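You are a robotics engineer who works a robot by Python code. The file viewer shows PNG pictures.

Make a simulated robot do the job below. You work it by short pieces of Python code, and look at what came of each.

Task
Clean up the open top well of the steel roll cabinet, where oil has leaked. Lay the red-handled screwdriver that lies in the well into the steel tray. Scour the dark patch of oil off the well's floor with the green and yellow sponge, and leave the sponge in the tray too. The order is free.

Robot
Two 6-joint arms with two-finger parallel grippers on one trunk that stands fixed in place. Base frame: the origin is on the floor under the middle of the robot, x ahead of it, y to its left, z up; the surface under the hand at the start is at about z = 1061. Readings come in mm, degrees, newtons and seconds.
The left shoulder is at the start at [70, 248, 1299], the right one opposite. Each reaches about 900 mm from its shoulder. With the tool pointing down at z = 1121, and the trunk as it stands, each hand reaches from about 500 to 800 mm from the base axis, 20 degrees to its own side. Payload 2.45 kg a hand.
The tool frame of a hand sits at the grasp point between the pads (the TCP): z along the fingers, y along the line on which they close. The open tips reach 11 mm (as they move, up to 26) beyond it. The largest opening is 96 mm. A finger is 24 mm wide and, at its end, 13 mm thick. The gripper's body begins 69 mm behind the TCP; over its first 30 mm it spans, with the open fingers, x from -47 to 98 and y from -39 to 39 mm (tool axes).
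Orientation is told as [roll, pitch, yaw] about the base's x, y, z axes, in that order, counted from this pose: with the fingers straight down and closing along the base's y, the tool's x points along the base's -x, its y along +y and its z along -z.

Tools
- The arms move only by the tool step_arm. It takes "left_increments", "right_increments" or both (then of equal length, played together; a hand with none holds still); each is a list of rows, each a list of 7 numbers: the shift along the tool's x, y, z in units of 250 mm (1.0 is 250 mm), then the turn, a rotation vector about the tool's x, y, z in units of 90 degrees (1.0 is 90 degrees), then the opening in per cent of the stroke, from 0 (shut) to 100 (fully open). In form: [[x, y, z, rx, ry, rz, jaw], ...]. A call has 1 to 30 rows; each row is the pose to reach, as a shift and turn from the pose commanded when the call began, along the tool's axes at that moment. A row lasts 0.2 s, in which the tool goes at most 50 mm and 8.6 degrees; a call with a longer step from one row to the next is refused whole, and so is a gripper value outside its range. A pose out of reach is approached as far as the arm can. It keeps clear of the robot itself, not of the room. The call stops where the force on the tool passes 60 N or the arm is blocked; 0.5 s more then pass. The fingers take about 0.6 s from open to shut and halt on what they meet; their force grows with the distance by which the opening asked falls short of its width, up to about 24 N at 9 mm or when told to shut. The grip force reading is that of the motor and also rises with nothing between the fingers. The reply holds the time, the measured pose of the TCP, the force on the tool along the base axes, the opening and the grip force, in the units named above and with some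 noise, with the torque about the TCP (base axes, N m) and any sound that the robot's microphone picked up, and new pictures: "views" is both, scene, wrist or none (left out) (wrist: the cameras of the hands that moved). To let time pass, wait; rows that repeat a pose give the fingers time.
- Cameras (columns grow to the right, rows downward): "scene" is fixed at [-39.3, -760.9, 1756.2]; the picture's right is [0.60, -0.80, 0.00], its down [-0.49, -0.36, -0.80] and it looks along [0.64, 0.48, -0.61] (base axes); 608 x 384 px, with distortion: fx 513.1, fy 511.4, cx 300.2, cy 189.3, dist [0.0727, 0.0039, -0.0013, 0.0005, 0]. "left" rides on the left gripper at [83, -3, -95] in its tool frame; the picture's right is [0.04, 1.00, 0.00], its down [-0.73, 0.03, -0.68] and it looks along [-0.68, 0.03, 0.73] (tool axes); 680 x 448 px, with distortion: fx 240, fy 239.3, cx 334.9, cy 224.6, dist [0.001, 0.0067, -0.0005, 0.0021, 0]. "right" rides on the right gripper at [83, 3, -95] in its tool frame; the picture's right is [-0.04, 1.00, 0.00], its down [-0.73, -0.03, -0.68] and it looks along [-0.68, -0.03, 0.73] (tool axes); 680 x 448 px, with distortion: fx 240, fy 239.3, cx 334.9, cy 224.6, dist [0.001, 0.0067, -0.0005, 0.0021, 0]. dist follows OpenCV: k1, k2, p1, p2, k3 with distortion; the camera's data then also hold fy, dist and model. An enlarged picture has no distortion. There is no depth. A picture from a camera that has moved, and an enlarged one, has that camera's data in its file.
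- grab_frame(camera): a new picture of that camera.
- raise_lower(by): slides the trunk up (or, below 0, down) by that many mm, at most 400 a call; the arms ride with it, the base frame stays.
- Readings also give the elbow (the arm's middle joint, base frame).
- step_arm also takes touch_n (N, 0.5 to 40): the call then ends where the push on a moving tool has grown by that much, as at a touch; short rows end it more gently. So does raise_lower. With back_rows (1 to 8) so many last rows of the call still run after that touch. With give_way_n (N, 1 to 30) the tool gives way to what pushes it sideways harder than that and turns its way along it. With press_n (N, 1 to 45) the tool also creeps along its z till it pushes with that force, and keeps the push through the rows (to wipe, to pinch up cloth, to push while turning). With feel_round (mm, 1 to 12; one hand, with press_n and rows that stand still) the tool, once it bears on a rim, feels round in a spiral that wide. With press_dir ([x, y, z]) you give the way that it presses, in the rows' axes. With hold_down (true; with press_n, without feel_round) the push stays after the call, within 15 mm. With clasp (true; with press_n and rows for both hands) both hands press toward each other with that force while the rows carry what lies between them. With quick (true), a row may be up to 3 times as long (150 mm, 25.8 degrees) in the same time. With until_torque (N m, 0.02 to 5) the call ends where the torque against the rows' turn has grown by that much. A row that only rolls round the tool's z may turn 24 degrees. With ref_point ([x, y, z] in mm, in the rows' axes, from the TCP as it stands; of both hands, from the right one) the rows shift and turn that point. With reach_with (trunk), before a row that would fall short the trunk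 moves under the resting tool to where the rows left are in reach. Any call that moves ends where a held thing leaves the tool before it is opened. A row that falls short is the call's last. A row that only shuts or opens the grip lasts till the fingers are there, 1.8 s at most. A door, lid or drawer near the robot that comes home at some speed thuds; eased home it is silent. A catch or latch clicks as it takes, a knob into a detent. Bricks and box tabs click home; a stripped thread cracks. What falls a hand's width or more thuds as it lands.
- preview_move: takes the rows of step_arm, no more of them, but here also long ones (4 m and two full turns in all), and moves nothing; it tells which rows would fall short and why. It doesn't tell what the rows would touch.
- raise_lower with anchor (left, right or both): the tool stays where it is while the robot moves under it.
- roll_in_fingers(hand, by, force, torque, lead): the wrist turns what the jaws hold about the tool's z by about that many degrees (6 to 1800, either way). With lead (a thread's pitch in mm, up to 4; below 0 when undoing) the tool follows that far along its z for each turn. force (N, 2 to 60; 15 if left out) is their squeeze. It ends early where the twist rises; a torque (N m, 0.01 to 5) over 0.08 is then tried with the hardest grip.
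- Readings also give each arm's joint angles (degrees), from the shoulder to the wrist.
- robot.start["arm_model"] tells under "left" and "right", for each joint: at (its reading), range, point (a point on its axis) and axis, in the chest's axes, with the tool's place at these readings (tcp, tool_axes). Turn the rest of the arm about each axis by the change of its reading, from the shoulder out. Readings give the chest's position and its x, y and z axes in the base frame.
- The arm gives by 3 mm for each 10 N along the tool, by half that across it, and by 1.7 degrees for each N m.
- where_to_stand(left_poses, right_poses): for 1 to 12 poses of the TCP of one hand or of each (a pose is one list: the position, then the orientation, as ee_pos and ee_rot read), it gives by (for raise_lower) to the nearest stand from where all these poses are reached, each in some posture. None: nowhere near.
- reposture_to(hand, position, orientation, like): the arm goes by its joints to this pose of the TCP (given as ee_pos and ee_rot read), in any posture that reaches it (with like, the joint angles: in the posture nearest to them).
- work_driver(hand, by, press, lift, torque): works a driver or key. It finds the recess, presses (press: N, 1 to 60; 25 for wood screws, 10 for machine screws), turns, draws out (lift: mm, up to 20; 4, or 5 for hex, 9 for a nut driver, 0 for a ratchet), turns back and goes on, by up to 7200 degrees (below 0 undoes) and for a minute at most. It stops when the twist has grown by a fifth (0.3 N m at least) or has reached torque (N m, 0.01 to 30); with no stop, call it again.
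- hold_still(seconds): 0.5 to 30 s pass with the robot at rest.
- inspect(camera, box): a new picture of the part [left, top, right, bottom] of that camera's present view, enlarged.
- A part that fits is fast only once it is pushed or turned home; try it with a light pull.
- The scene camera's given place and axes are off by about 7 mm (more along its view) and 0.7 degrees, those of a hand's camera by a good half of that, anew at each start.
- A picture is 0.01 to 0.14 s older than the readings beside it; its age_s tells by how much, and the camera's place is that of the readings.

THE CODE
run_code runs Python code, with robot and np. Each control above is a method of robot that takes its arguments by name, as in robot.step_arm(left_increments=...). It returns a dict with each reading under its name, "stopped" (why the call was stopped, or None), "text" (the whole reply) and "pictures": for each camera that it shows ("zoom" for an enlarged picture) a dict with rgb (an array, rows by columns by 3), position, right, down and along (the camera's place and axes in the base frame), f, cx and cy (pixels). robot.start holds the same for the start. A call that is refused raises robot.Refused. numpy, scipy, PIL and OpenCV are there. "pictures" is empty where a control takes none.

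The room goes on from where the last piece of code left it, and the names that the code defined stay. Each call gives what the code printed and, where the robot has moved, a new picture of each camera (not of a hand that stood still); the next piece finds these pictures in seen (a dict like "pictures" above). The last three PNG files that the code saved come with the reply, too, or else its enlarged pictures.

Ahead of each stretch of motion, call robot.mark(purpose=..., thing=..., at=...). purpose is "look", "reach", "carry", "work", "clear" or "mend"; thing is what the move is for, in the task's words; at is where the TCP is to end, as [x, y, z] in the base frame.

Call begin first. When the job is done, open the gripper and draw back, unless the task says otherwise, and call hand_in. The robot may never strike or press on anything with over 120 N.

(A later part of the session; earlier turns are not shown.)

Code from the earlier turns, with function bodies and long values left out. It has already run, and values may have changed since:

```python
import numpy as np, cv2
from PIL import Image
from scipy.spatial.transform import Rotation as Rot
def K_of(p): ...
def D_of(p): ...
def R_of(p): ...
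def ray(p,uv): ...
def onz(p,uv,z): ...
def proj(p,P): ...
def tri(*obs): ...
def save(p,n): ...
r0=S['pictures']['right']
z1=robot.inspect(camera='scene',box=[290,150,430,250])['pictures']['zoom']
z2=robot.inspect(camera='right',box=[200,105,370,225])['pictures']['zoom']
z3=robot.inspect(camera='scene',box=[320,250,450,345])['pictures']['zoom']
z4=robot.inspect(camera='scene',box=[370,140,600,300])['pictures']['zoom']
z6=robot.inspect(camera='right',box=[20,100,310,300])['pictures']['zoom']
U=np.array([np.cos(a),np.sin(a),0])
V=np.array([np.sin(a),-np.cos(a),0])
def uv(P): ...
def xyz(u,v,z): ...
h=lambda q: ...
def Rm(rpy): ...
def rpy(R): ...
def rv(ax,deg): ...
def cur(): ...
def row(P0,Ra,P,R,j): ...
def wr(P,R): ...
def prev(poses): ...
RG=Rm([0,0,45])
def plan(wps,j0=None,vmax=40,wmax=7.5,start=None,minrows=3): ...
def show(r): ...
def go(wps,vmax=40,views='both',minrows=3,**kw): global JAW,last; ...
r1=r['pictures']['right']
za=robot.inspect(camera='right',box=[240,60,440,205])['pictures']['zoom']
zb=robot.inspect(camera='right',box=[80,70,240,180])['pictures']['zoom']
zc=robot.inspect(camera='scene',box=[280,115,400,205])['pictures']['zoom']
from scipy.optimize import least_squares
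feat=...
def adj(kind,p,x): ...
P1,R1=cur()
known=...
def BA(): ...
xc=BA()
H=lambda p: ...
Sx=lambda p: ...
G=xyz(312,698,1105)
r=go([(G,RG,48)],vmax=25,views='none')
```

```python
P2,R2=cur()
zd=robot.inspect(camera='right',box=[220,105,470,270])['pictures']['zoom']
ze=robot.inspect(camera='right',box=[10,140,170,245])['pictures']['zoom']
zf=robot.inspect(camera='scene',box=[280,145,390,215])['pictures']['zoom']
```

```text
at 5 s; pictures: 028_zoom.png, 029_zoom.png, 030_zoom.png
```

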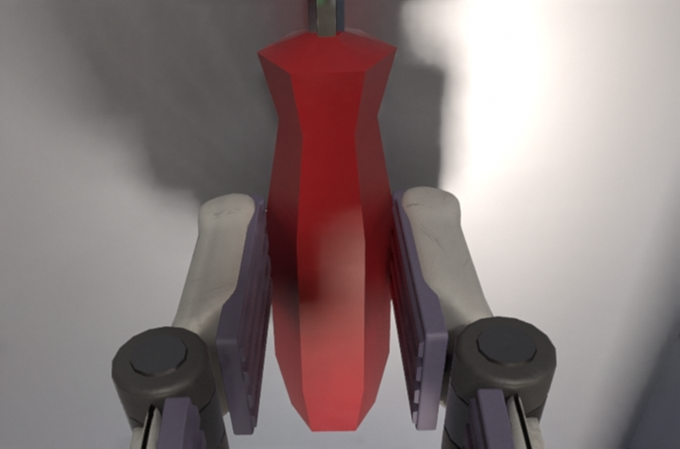

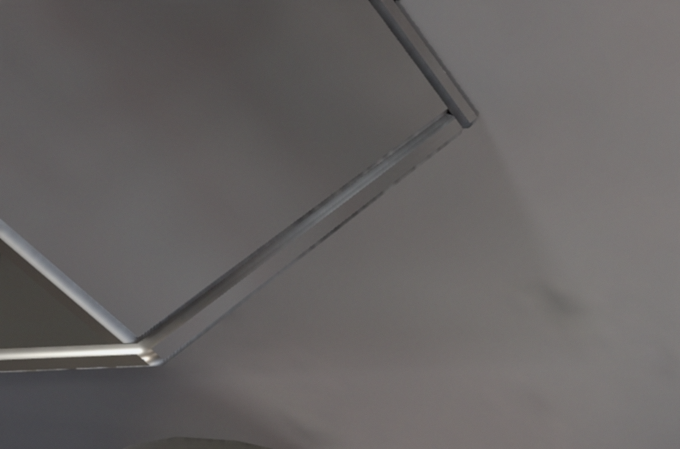

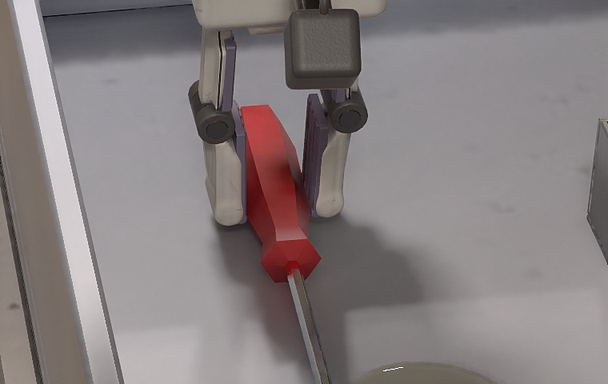

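```python
feat['trayFLb'].append(('h',ze,(474,123)));feat['trayFLt'].append(('h',ze,(158,364)))
feat['spot']=[('h',zb,(457,334)),('h',ze,(558,299))]
feat['c2+']=[('h',zd,(258,53)),('s',zf,(322,259))]
feat['c2-']=[('h',zd,(397,48)),('s',zf,(261,262))]
xc=BA()
# screwdriver in the tool frame
hz=P2[2]-1088.5
pts={'tip':[163,0,hz+4],'butt':[-50,0,hz],'f+':[0,34,25],'f-':[0,-34,25],'k+':[0,48,-25],'k-':[0,-48,-25],'cam':[98,0,-75]}
def placeR(yaw,t): R=Rm([0,0,yaw]);return rv(R[:,0],t)@R
for yaw,t,(u,v) in [(90,15,(215,890)),(90,17,(220,895)),(88,18,(222,898))]:
    R=placeR(yaw,t);P=xyz(u,v,1093)-hz*R[:,2]
    print(yaw,t,P,wr(P,R))
    for k,p in pts.items(): print('   ',k,uv(P+R@np.array(p)))
    prev([(P2+[0,0,70],R2),(P+[0,0,60],R),(P,R)])
```

```text
[ 2.08  1.03 -1.32  0.48  0.11 -0.15 -2.95  0.14  2.92 -0.82  0.17 -0.02] 9.518259579245345
junc [ 682.28 -307.52 1083.53] [ 269.88  698.03 1083.53] [1.25 1.3  2.17] raw [ 681.8 -305.3 1095. ]
colv+ [ 692.68 -313.49 1084.39] [ 273.09  709.58 1084.39] [1.28 1.31 2.13] raw [ 691.8 -311.1 1096.1]
colv- [ 675.53 -296.86 1085.45] [ 272.55  685.69 1085.45] [1.21 1.28 2.11] raw [ 674.6 -295.  1097.6]
butt+ [ 751.31 -245.52 1095.41] [ 362.56  702.35 1095.41] [2.19 1.87 3.35] raw [ 739.6 -252.1 1117.8]
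butt- [ 742.81 -237.97 1096.45] [ 361.81  691.   1096.45] [2.02 1.91 3.26] raw [ 732.1 -244.7 1118.2]
trayFLb [ 789.15 -378.41 1074.25] [ 296.19  823.54 1074.25] [1.8  1.55 2.42] raw [ 788.  -374.8 1083.3]
trayFLt [ 788.62 -378.34 1123.1 ] [ 295.87  823.12 1123.1 ] [1.72 1.53 2.3 ] raw [ 788.8 -375.5 1129.7]
trayNLb [ 578.44 -589.5  1075.15] [  -2.05  825.89 1075.15] [2.35 2.31 2.87] raw [ 583.2 -584.9 1081. ]
trayNLt [ 578.93 -587.95 1124.06] [  -0.62  825.14 1124.06] [2.32 2.25 2.7 ] raw [ 583.2 -583.7 1129.7]
trayNRt [ 735.56 -745.13 1119.83] [   0.55 1047.03 1119.83] [3.73 3.22 3.72] raw [ 739.3 -740.7 1126.3]
tip [ 597.43 -392.34 1082.19] [ 149.9   698.84 1082.19] [1.63 1.64 2.43] raw [ 600.7 -388.1 1089.2]
spot [ 818.61 -362.32 1071.25] [ 328.46  832.77 1071.25] [2.15 1.61 2.56] raw [ 817.9 -359.6 1073.3]
c2+ [ 692.01 -314.15 1084.29] [ 272.15  709.59 1084.29] [1.51 1.37 2.49] raw [ 685.2 -316.3 1102.6]
c2- [ 675.06 -297.4  1085.74] [ 271.84  685.75 1085.74] [1.37 1.42 2.43] raw [ 669.8 -300.5 1103.3]
[ 0.7   0.29 -0.08  0.29  0.56  0.38 -0.96  0.61]
90 15 [ 773.52 -482.74 1109.71] 691.2137087103084
    tip [ 101.29 1006.79 1089.14]
    butt [ 250.11  854.4  1093.  ]
    f+ [ 193.04  868.34 1076.76]
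    f- [ 239.8   914.46 1094.36]
    k+ [ 174.19  849.76 1121.44]
    k- [ 240.22  914.87 1146.28]
    cam [ 129.18  943.   1182.15]
right hand would fall short: row 2 (row 2: the arm is stretched; short by 4.0 mm and 1.0 degrees; another posture of the arm reaches the last pose; with reach_with the robot looks for a place from which the rows are in reach)
90 17 [ 780.01 -482.79 1109.54] 690.7865809083114
    tip [ 106.38 1011.88 1089.17]
    butt [ 255.11  859.4  1093.  ]
    f+ [ 198.45  873.75 1075.7 ]
    f- [ 244.75  919.41 1095.58]
    k+ [ 178.51  854.09 1119.42]
    k- [ 243.88  918.55 1147.49]
    cam [ 131.97  945.83 1181.27]
every row is in reach
88 18 [ 783.26 -483.33 1109.45] 690.058436628984
    tip [ 104.42 1010.89 1089.2 ]
    butt [ 258.33  863.65 1093.  ]
    f+ [ 201.42  876.23 1075.17]
    f- [ 245.85  923.22 1096.18]
    k+ [ 181.65  855.33 1118.4 ]
    k- [ 244.38  921.67 1148.06]
    cam [ 131.2   944.61 1180.78]
every row is in reach
at 5 s; pictures: scene
```

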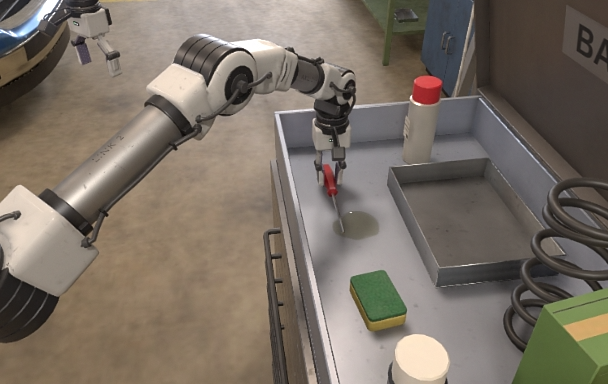

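```python
ZF=1073;hz=20.5
pts={'tip':[163,0,hz+4],'mid':[80,0,hz+4],'butt':[-50,0,hz+10],'f+':[0,32,25],'f-':[0,-32,25],'k+':[0,48,-25]}
RP=placeR(88,17);PP=xyz(200,892,1075+13.5)-hz*RP[:,2]
wps=[(xyz(308,708,1155),placeR(46,.5),0),(xyz(252,800,1188),placeR(68,9),0),(PP+[-2,3,58],placeR(87,16.5),0),(PP+[0,0,11],RP,0)]
rows,q=plan(wps)
P0,Ra=cur();ok=True
for s in q:
    R=Ra@Rot.from_rotvec(s[3:6],degrees=True).as_matrix()
    print(uv(s[:3]),round(wr(s[:3],R)),[uv(s[:3]+R@np.array(pts[k])).round().tolist() for k in('tip','butt')])
    for k,p in pts.items():
        w=uv(s[:3]+R@np.array(p))
        if abs(w[1]-824)<18 and w[2]<1135: ok=False;print('close',k,w)
t=robot.preview_move(right_increments=rows)['text'];print(t)
if ok and 'every row' in t:
    robot.mark(purpose='carry',thing='red-handled screwdriver',at=PP.round().tolist())
    r=go(wps)
```

```text
[ 313.12  699.35 1105.8 ] 645 [[150.0, 699.0, 1081.0], [363.0, 699.0, 1075.0]]
[ 312.55  700.36 1122.47] 646 [[150.0, 700.0, 1098.0], [363.0, 700.0, 1092.0]]
[ 308.99  706.34 1151.36] 649 [[146.0, 710.0, 1127.0], [359.0, 706.0, 1121.0]]
[ 300.49  720.6  1166.97] 652 [[138.0, 733.0, 1142.0], [350.0, 718.0, 1137.0]]
[ 284.85  746.64 1178.73] 655 [[125.0, 778.0, 1154.0], [335.0, 740.0, 1149.0]]
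[ 266.11  777.39 1186.09] 658 [[112.0, 831.0, 1161.0], [315.0, 765.0, 1156.0]]
[ 248.14  806.   1187.88] 662 [[102.0, 878.0, 1164.0], [296.0, 790.0, 1158.0]]
[ 226.04  839.06 1184.31] 668 [[91.0, 930.0, 1160.0], [272.0, 818.0, 1155.0]]
[ 205.17  870.03 1176.37] 675 [[83.0, 978.0, 1153.0], [249.0, 845.0, 1147.0]]
[ 196.47  884.52 1164.58] 679 [[81.0, 1000.0, 1141.0], [239.0, 857.0, 1135.0]]
[ 195.94  887.24 1136.54] 679 [[82.0, 1004.0, 1113.0], [238.0, 859.0, 1107.0]]
[ 195.88  887.65 1119.1 ] 678 [[82.0, 1005.0, 1096.0], [238.0, 860.0, 1090.0]]
every row is in reach
11 rows
stopped None t 8.4 pos [765.9, -496.5, 1118.0] uv [ 196.72  891.3  1118.  ] rot [-17.0, -0.1, 87.8] F [0.3, 0.3, 0.7] T [0.03, 0.03, 0.0] w 26.8 g 24.0 elbow [410.5, -387.1, 1378.5]
   right joints allow a turn about the tool's z of: [280.0, -60.0]
at 8 s; pictures: scene, right
```

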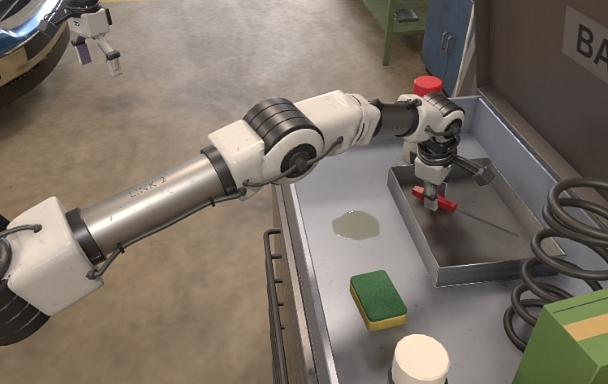

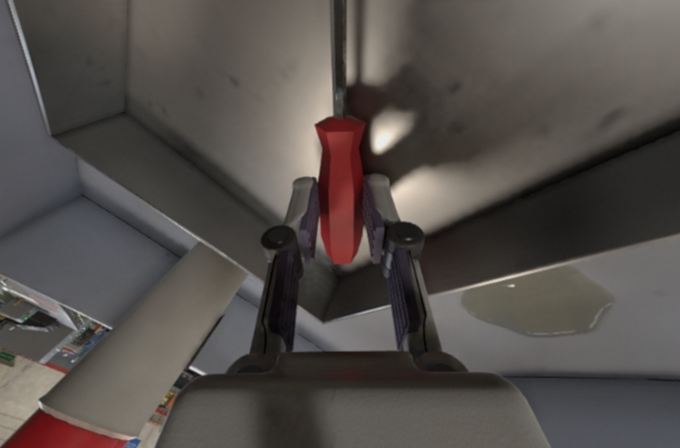

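```python
zp0=robot.inspect(camera='scene',box=[300,185,420,265])['pictures']['zoom']
P,R=cur()
robot.mark(purpose='carry',thing='red-handled screwdriver',at=(P-[0,0,11]).round().tolist())
r=go([(P-[0,0,17],R,0)],vmax=3,touch_n=2.0)
```

```text
7 rows
stopped stopped in row 6 (right hand): the force on the tool changed by as much as was asked; the commanded pose now lies on the row's line, as far along as the tool got t 10.0 pos [766.0, -493.1, 1110.7] uv [ 199.18  888.95 1110.7 ] rot [-17.1, -0.1, 88.0] F [0.3, 0.1, -0.3] T [-0.02, -0.01, 0.01] w 26.8 g 23.0 elbow [410.6, -392.2, 1378.7]
   right joints allow a turn about the tool's z of: [280.0, -60.0]
   stopped in row 6 (right hand): the force on the tool changed by as much as was asked; the commanded pose now lies on the row's line, as far along as the tool got
at 10 s; pictures: scene, right, 038_zoom.png
```

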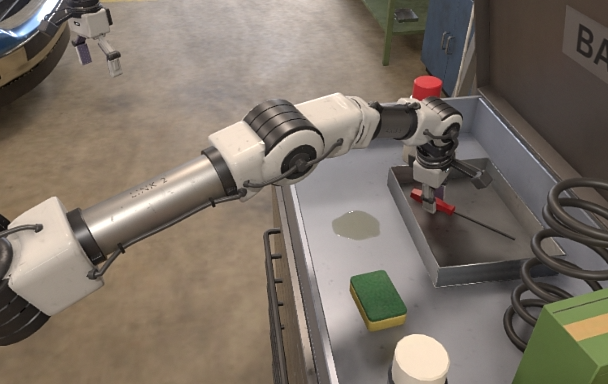

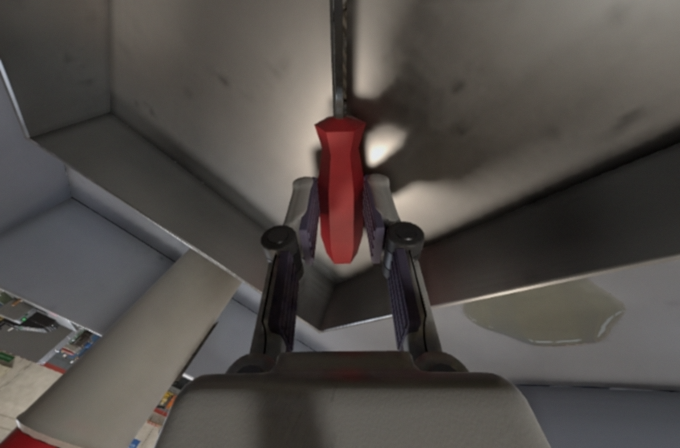

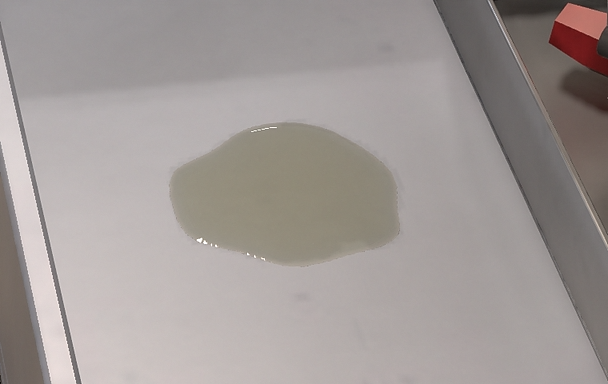

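```python
zg=robot.inspect(camera='scene',box=[400,170,530,255])['pictures']['zoom']
zs=robot.inspect(camera='scene',box=[325,260,445,340])['pictures']['zoom']
def ortho(p,u0,u1,v0,v1,z,s=3,grid=20):
    us=np.arange(u1,u0,-1/s);vs=np.arange(v0,v1,1/s)
    vv,uu=np.meshgrid(vs,us);P=uu[...,None]*U+vv[...,None]*V+np.array([0,0,z])
    m=proj(p,P.reshape(-1,3)).reshape(*uu.shape,2).astype(np.float32)
    im=cv2.remap(np.ascontiguousarray(p['rgb']),m[...,0],m[...,1],cv2.INTER_CUBIC)
    for u in range(int(np.ceil(u0/grid))*grid,int(u1),grid):
        y=int((u1-u)*s);cv2.putText(im,str(u),(2,y+4),0,.4,(0,0,255),1)
        for v in range(int(np.ceil(v0/grid))*grid,int(v1),grid): cv2.circle(im,(int((v-v0)*s),y),1,(0,0,255),-1)
    for v in range(int(np.ceil(v0/grid))*grid,int(v1),grid): cv2.putText(im,str(v),(int((v-v0)*s)-10,12),0,.4,(0,0,255),1)
    return im
Image.fromarray(ortho(Sx(zs),-110,70,620,820,1103)).save('o_sp.png')
Image.fromarray(ortho(Sx(zp0),90,280,620,840,1074)).save('o_patch.png')
save(zg,'zg.png')
```

```text
at 10 s; pictures: o_sp.png, o_patch.png, zg.png
```

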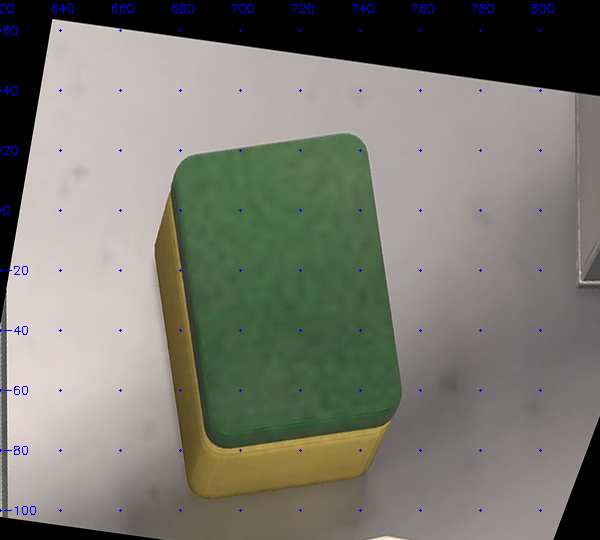

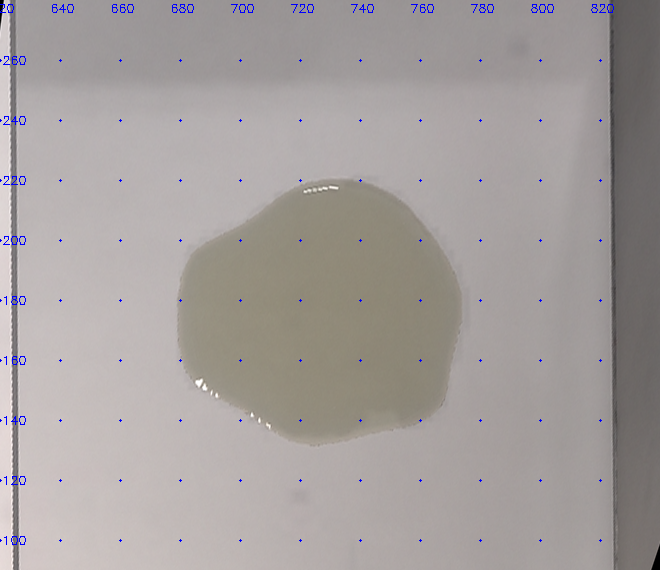

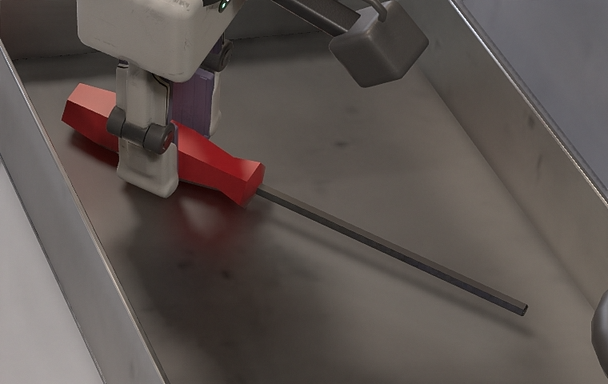

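```python
P,R=cur()
up=P-20*R[:,2]+[0,0,40]
robot.mark(purpose='clear',thing='red-handled screwdriver',at=up.round().tolist())
rows=[row(P,R,P+[0,0,.7],R,38),row(P,R,P+[0,0,2],R,46),row(P,R,P+[0,0,5]-4*R[:,2],R,48),row(P,R,P+[0,0,16]-14*R[:,2],R,48),row(P,R,up,R,48)]
last=robot.step_arm(right_increments=rows);JAW=48;show(last)
RS=Rm([0,0,52.6]);GS=xyz(-23,715,1104)
if last['stopped'] is None:
    robot.mark(purpose='reach',thing='green and yellow sponge',at=GS.round().tolist())
    r=go([(xyz(120,810,1192),placeR(74,9),65),(GS+[0,0,72],RS,96)])
    r3=r['pictures']['right']
```

```text
stopped None t 12.4 pos [755.4, -490.8, 1167.7] uv [ 193.25  879.87 1167.7 ] rot [-17.0, -0.1, 88.6] F [-0.2, -0.3, 0.3] T [-0.01, -0.03, 0.0] w 45.5 g 0.2 elbow [397.2, -390.7, 1423.2]
   right joints allow a turn about the tool's z of: [280.0, -60.0]
8 rows
stopped None t 15.3 pos [488.7, -525.9, 1173.8] uv [ -21.3  717.6 1173.8] rot [-0.1, 0.0, 52.5] F [0.1, 0.2, 0.2] T [-0.01, -0.01, 0.01] w 91.6 g 0.0 elbow [198.4, -531.2, 1515.9]
   right joints allow a turn about the tool's z of: [210.0, -120.0]
at 15 s; pictures: scene, right
```

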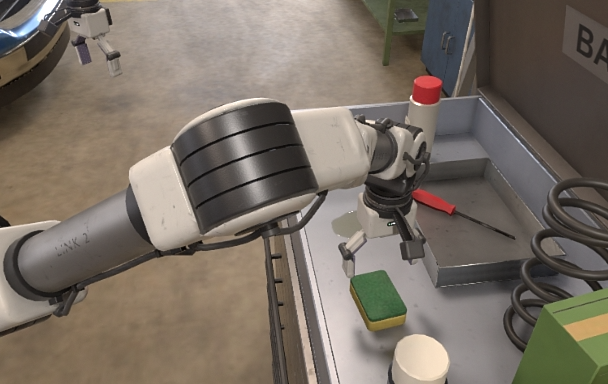

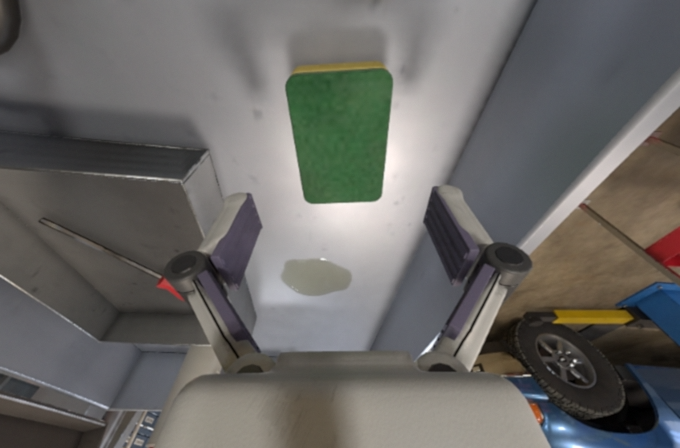

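```python
zh=robot.inspect(camera='right',box=[210,45,470,217])['pictures']['zoom']
zj=robot.inspect(camera='scene',box=[310,220,530,384])['pictures']['zoom']
o=[np.hstack([ortho(Sx(zs),-110,50,650,790,z),ortho(H(zh),-110,50,650,790,z)]) for z in(1103,1074)]
Image.fromarray(np.vstack(o)).save('o_sp.png');save(zj,'zj.png')
```

```text
at 15 s; pictures: o_sp.png, zj.png
```

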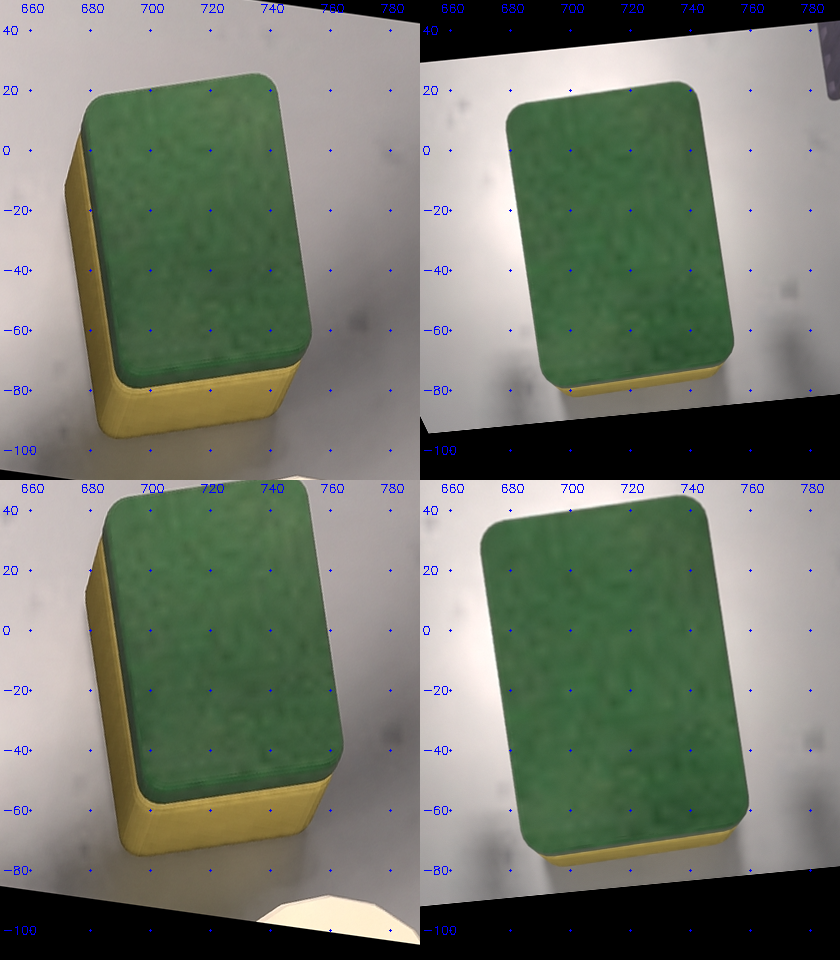

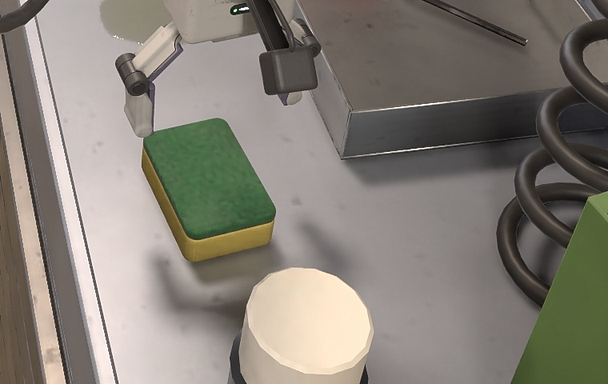

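```python
GS=xyz(-27,716,1104)
robot.mark(purpose='reach',thing='green and yellow sponge',at=GS.round().tolist())
r=go([(GS,RS,92)],vmax=25,views='none')
if r['stopped'] is None and np.linalg.norm(r['right_force'])<4:
    last=robot.step_arm(right_increments=[[0,0,0,0,0,0,0]],views='both');JAW=0;show(last)
zk=robot.inspect(camera='scene',box=[310,235,460,340])['pictures']['zoom']
```

```text
4 rows
stopped None t 17.3 pos [483.2, -526.3, 1105.9] uv [ -25.49  714.02 1105.9 ] rot [-0.1, 0.0, 52.5] F [-0.7, 0.3, -0.9] T [-0.02, 0.01, 0.03] w 88.9 g 0.1 elbow [214.9, -544.2, 1488.3]
   right joints allow a turn about the tool's z of: [210.0, -120.0]
stopped None t 19.7 pos [485.1, -527.1, 1109.0] uv [ -24.7   715.92 1109.  ] rot [0.0, 0.2, 52.2] F [0.7, 0.7, 8.5] T [0.01, -0.05, 0.01] w 23.2 g 21.4 elbow [219.2, -538.0, 1488.4]
   right joints allow a turn about the tool's z of: [210.0, -120.0]
at 20 s; pictures: scene, right, 050_zoom.png
```

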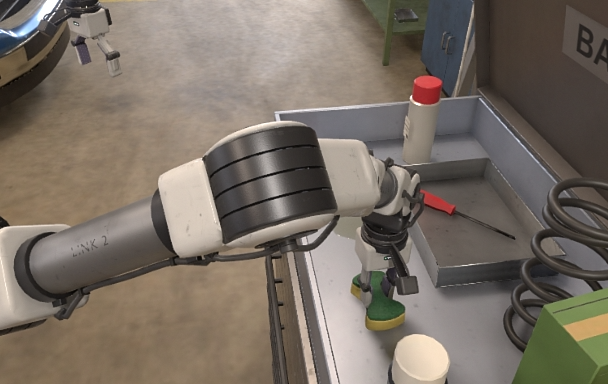

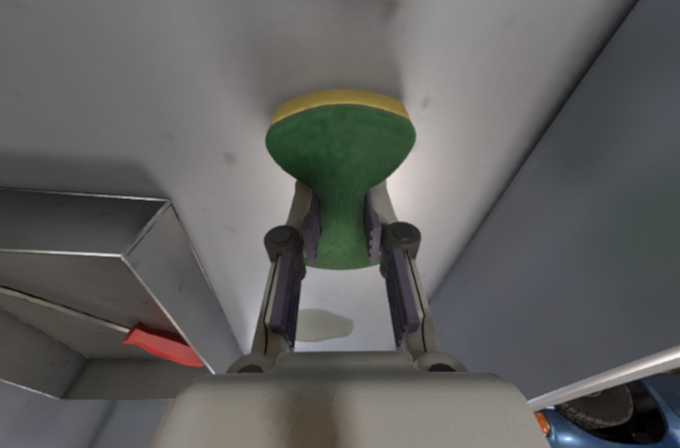

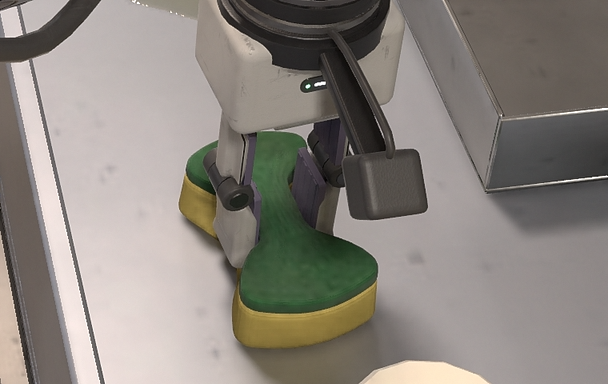

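```python
RW=Rm([0,0,44.6]);W0=xyz(135,704,1118)
robot.mark(purpose='carry',thing='green and yellow sponge',at=W0.round().tolist())
r=go([(xyz(-15,715,1134),Rm([0,0,52]),0),(xyz(60,710,1142),Rm([0,0,48]),0),(xyz(125,705,1134),RW,0),(W0,RW,0)])
zk=robot.inspect(camera='scene',box=[290,180,440,285])['pictures']['zoom']
```

```text
7 rows
stopped None t 22.1 pos [585.0, -404.6, 1121.2] uv [ 132.44  698.85 1121.2 ] rot [0.0, -0.1, 44.8] F [-2.1, -0.6, 8.1] T [0.02, 0.09, 0.0] w 7.9 g 23.9 elbow [337.7, -392.8, 1526.4]
   right joints allow a turn about the tool's z of: [210.0, -120.0]
at 22 s; pictures: scene, right, 053_zoom.png
```

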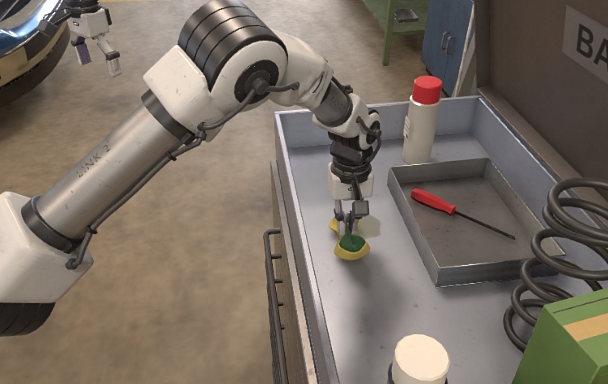

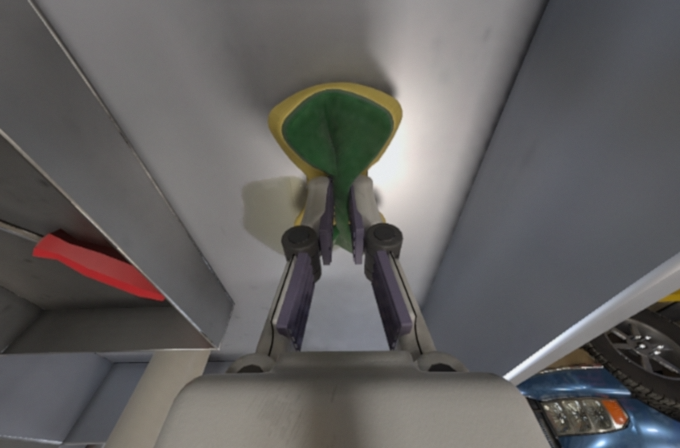

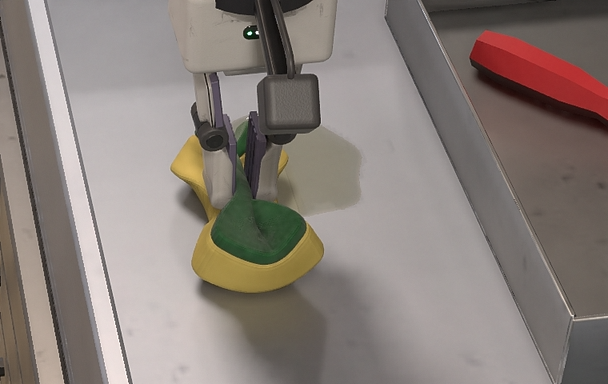

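```python
zk=robot.inspect(camera='scene',box=[305,198,405,268])['pictures']['zoom']
zl=robot.inspect(camera='right',box=[200,70,480,280])['pictures']['zoom']
```

```text
at 22 s; pictures: 055_zoom.png, 056_zoom.png
```

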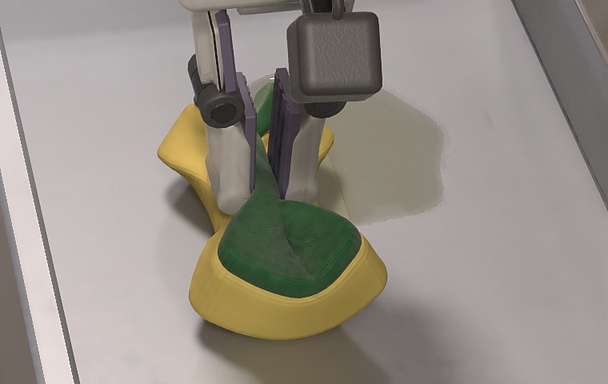

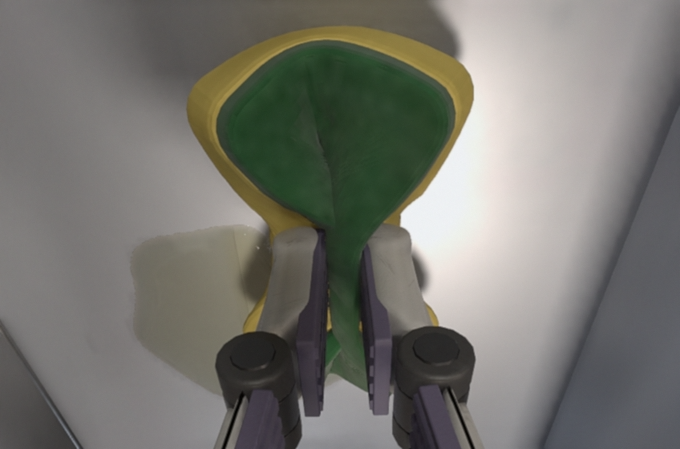

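```python
def wipe(ptsuv,press=10,step=25):
    global last
    P0,Ra=cur();p=uv(P0)[:2];rows=[]
    for q in ptsuv:
        q=np.array(q,float);n=max(1,int(np.ceil(np.linalg.norm(q-p)/step)))
        for i in range(1,n+1):
            w=p+(q-p)*i/n;rw=row(P0,Ra,xyz(w[0],w[1],P0[2]),Ra,JAW);rw[3:6]=[0,0,0];rows.append(rw)
        p=q
    robot.mark(purpose='work',thing='dark patch of oil',at=xyz(p[0],p[1],P0[2]).round().tolist())
    last=robot.step_arm(right_increments=rows,press_n=press,views='both');print(len(rows));show(last)
wipe([(160,690),(225,690),(128,704),(228,717)])
zk=robot.inspect(camera='scene',box=[300,185,420,265])['pictures']['zoom']
```

```text
14
stopped None t 25.4 pos [664.7, -351.9, 1120.4] uv [ 226.2   717.28 1120.4 ] rot [-0.1, 0.0, 44.8] F [-2.5, -2.8, 9.9] T [-0.12, 0.1, 0.0] w 7.9 g 23.7 elbow [392.2, -323.1, 1483.9]
   right joints allow a turn about the tool's z of: [220.0, -120.0]
at 25 s; pictures: scene, right, 058_zoom.png
```

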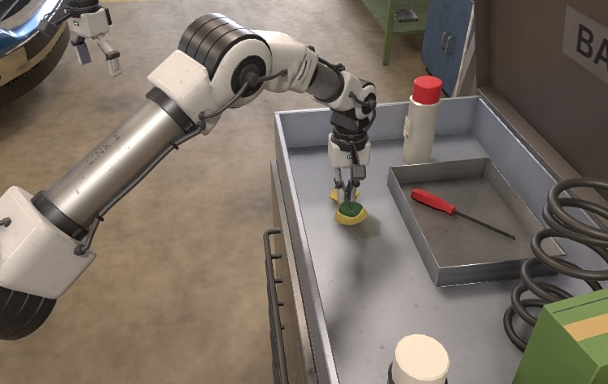

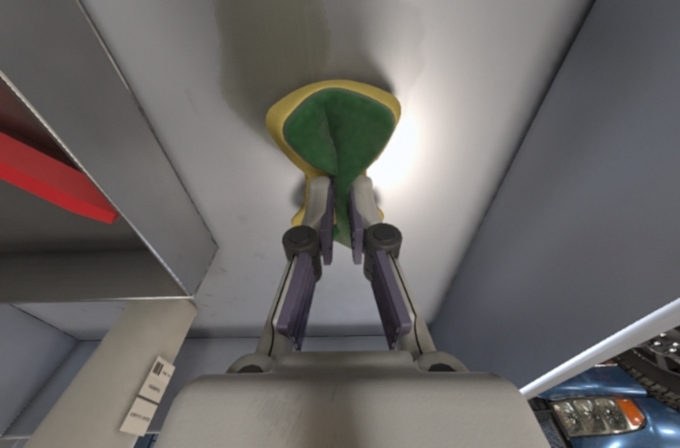

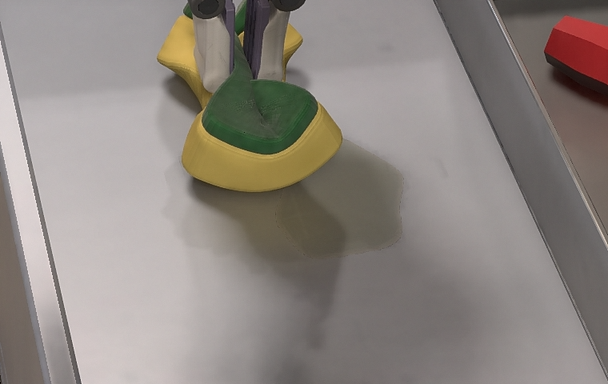

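```python
wipe([(125,724),(228,733),(125,742),(225,751),(128,760),(215,768),(130,768),(228,754)],press=13,step=36)
zk=robot.inspect(camera='scene',box=[300,185,420,265])['pictures']['zoom']
```

```text
24
stopped None t 30.8 pos [693.0, -377.7, 1118.7] uv [ 228.23  755.52 1118.7 ] rot [-0.3, 0.1, 44.8] F [-4.1, -4.2, 13.4] T [-0.2, 0.06, -0.03] w 7.3 g 22.1 elbow [402.6, -333.8, 1454.2]
   right joints allow a turn about the tool's z of: [220.0, -120.0]
at 31 s; pictures: scene, right, 061_zoom.png
```

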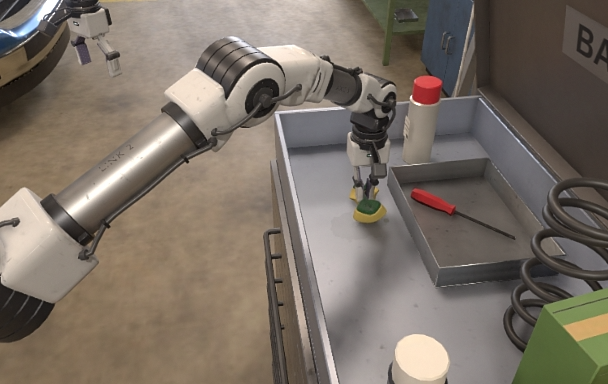

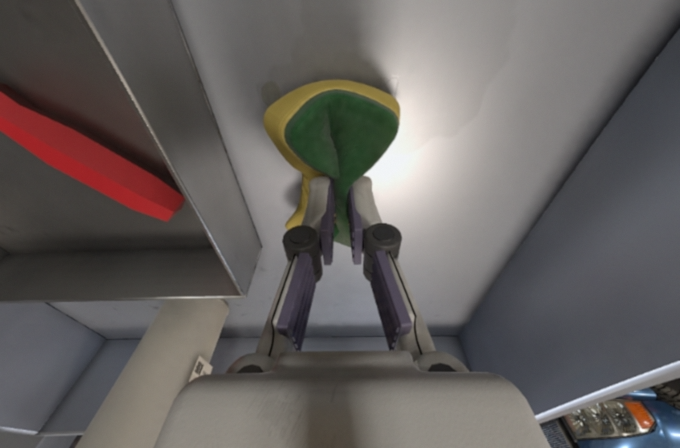

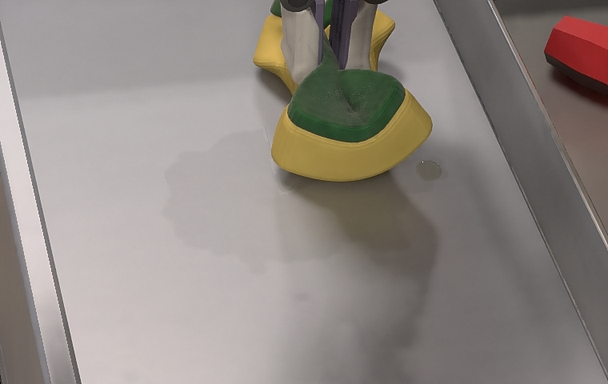

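```python
print(uv(onz(Sx(zk),(429,170),1074)))
def enh(p,ref=None):
    o=ortho(Sx(p),70,290,620,840,1074).astype(float)
    m=np.median(o[200:500,60:150],axis=(0,1))
    return np.clip((o-m)*4+150,0,255).astype(np.uint8)
Image.fromarray(np.hstack([enh(zp0),enh(zk)])).save('o_patch.png')
```

```text
[ 181.19  789.95 1074.  ]
at 31 s; pictures: o_patch.png
```

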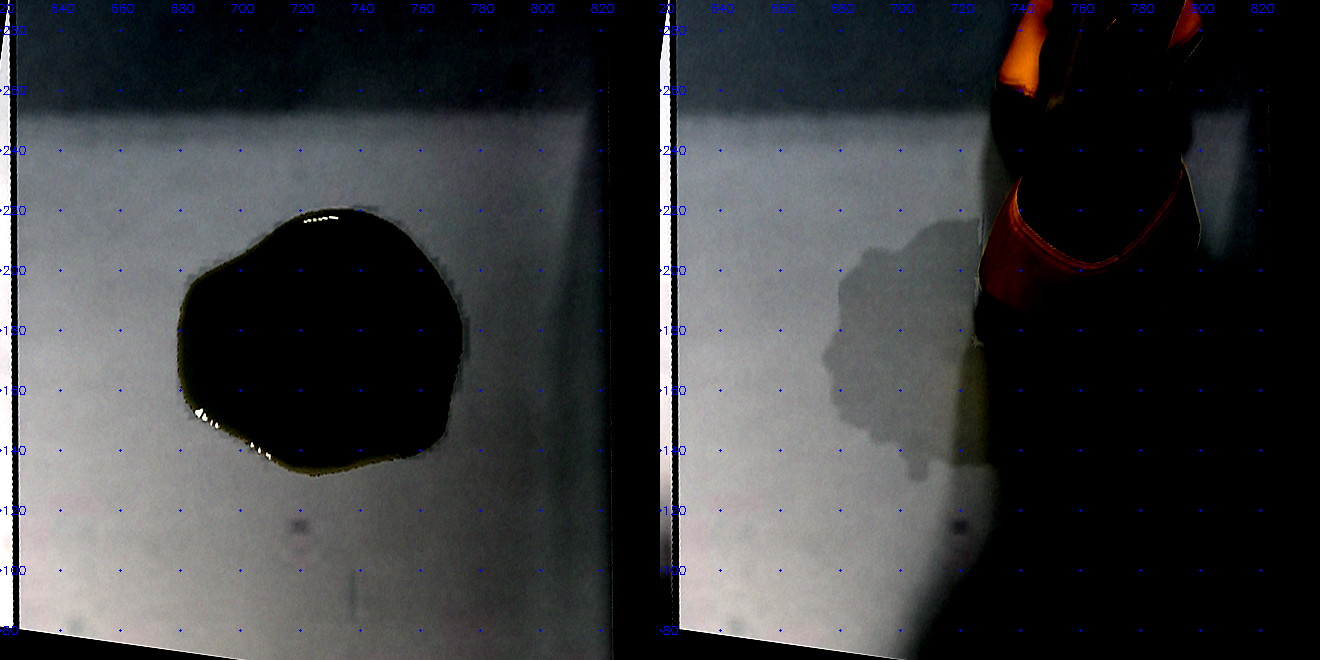

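```python
wipe([(210,778),(185,782),(160,782),(135,768),(222,757),(130,745),(226,734),(128,722),(224,709),(130,696),(222,683)],press=11,step=34)
zk=robot.inspect(camera='scene',box=[300,185,420,265])['pictures']['zoom']
save(zk,'zk.png')
def enh2(p):
    o=ortho(Sx(p),70,290,620,840,1074).astype(np.float32)
    b=cv2.GaussianBlur(o.mean(2),(0,0),25)[...,None]
    return np.clip((o-b)*6+128,0,255).astype(np.uint8)
Image.fromarray(enh2(zk)).save('o_patch.png')
```

```text
25
stopped None t 36.3 pos [638.0, -329.0, 1119.6] uv [ 223.26  682.23 1119.6 ] rot [-0.3, 0.1, 44.8] F [-2.8, -4.4, 10.5] T [-0.19, 0.04, -0.02] w 7.3 g 22.7 elbow [376.4, -312.3, 1507.2]
   right joints allow a turn about the tool's z of: [220.0, -120.0]
at 36 s; pictures: scene, right, zk.png, o_patch.png
```

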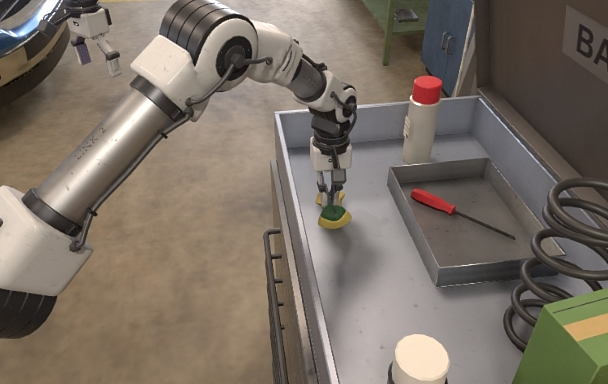

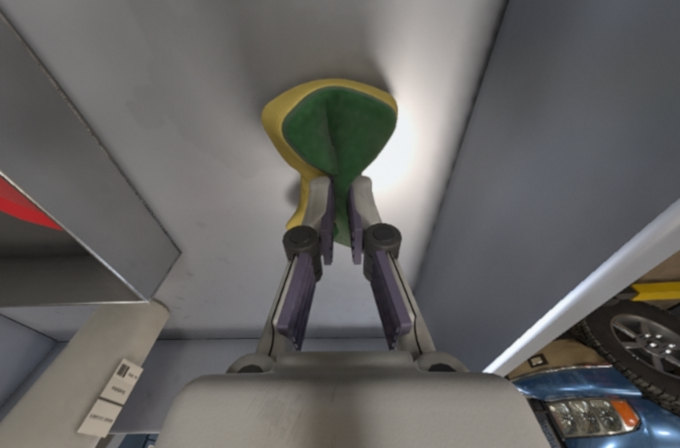

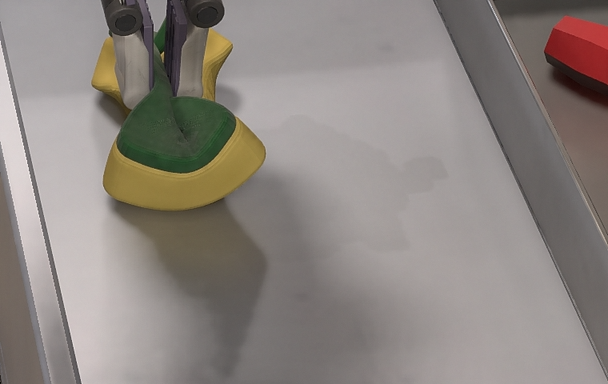

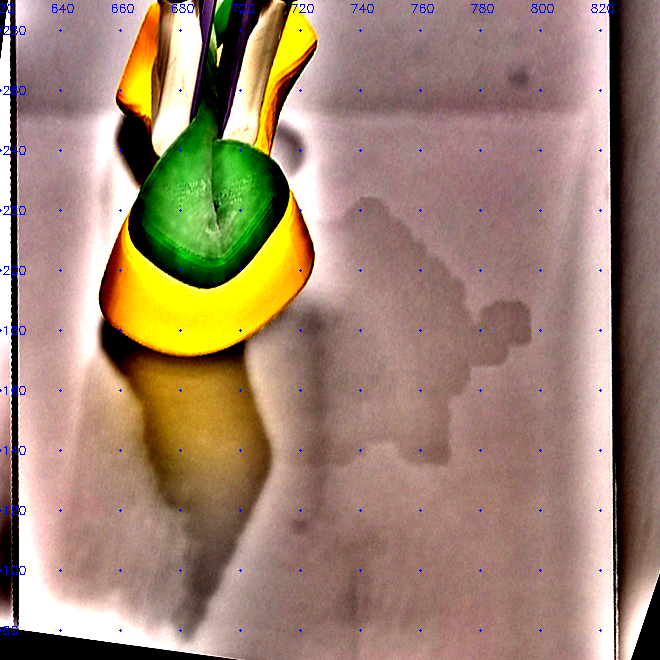

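```python
def avgzoom(n=4,box=[300,185,420,265]):
    ps=[robot.inspect(camera='scene',box=box)['pictures']['zoom'] for _ in range(n)]
    p=dict(ps[0]);p['rgb']=np.mean([q['rgb'] for q in ps],axis=0).astype(np.float32);return p
def val(p,u,v,r=3):
    g=np.array([xyz(u+i,v+j,1074) for i in np.linspace(-r,r,9) for j in np.linspace(-r,r,9)])
    m=proj(Sx(p),g).round().astype(int);return p['rgb'][m[:,1],m[:,0]].astype(float).mean(0)
def con(p): return [ (val(p,*a)-(val(p,*b)+val(p,*c))/2).round(1).tolist() for a,b,c in [((181,789),(200,789),(160,789)),((175,762),(220,762),(126,762)),((175,745),(232,745),(122,745))]]
print(con(zk))
last=robot.hold_still(seconds=8);show(last)
zm=robot.inspect(camera='scene',box=[300,185,420,265])['pictures']['zoom']
print(con(zm))
Image.fromarray(np.hstack([enh2(zk),enh2(zm)])).save('o_patch.png')
```

```text
[[-7.7, -7.8, -8.4], [-4.1, -3.7, -4.4], [-1.8, -1.4, -1.8]]
stopped None t 44.4 pos [638.3, -328.8, 1119.4] uv [ 223.62  682.3  1119.4 ] rot [-0.3, 0.0, 44.7] F [-3.8, -4.6, 10.7] T [-0.13, 0.02, -0.02] w 7.3 g 21.9 elbow [375.8, -312.3, 1506.4]
[[-4.8, -4.7, -5.0], [-0.8, -0.5, -0.6], [1.1, 1.2, 1.1]]
at 44 s; pictures: scene, o_patch.png
```

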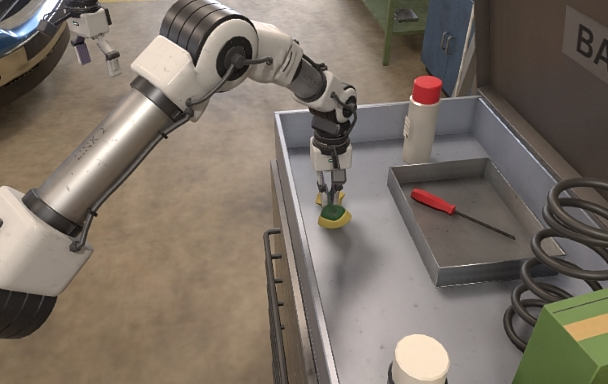

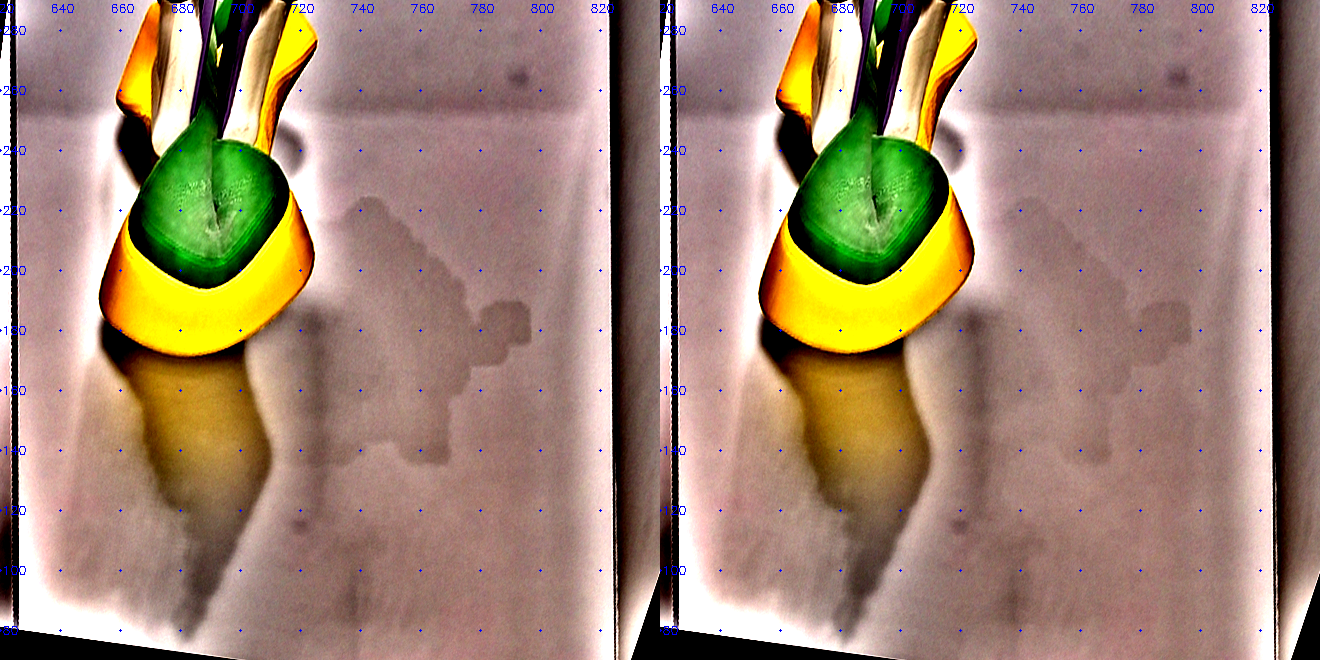

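```python
zn=robot.inspect(camera='scene',box=[380,165,608,365])['pictures']['zoom']
im=zn['rgb'].copy()
for z in (1085,1135,1185,1235,1285,1335):
    c=np.array([xyz(-101+60*np.cos(t),950+60*np.sin(t),z) for t in np.linspace(0,2*np.pi,40)])
    cv2.polylines(im,[proj(Sx(zn),c).round().astype(np.int32)],False,(255,255,0),1)
Image.fromarray(im).resize((im.shape[1]*2,im.shape[0]*2)).save('hose.png')
Image.fromarray(ortho(Sx(zn),-200,310,790,1100,1084,s=2)).save('tray.png')
for q in [(20,5),(19,25),(12,45),(2,54)]: print(uv(onz(H(r3),q,1084)))
for q in [(0,238),(40,275),(60,315),(40,342),(5,345)]: print('hose',uv(onz(H(r0),h(q),1084)))
```

```text
[ -83.87  902.33 1084.  ]
[ -74.74  909.87 1084.  ]
[ -64.25  921.52 1084.  ]
[ -58.65  931.12 1084.  ]
hose [ -76.23  901.15 1084.  ]
hose [ -57.66  916.62 1084.  ]
hose [ -46.49  946.65 1084.  ]
hose [ -55.72  986.04 1084.  ]
hose [ -73.89 1007.09 1084.  ]
at 44 s; pictures: hose.png, tray.png
```

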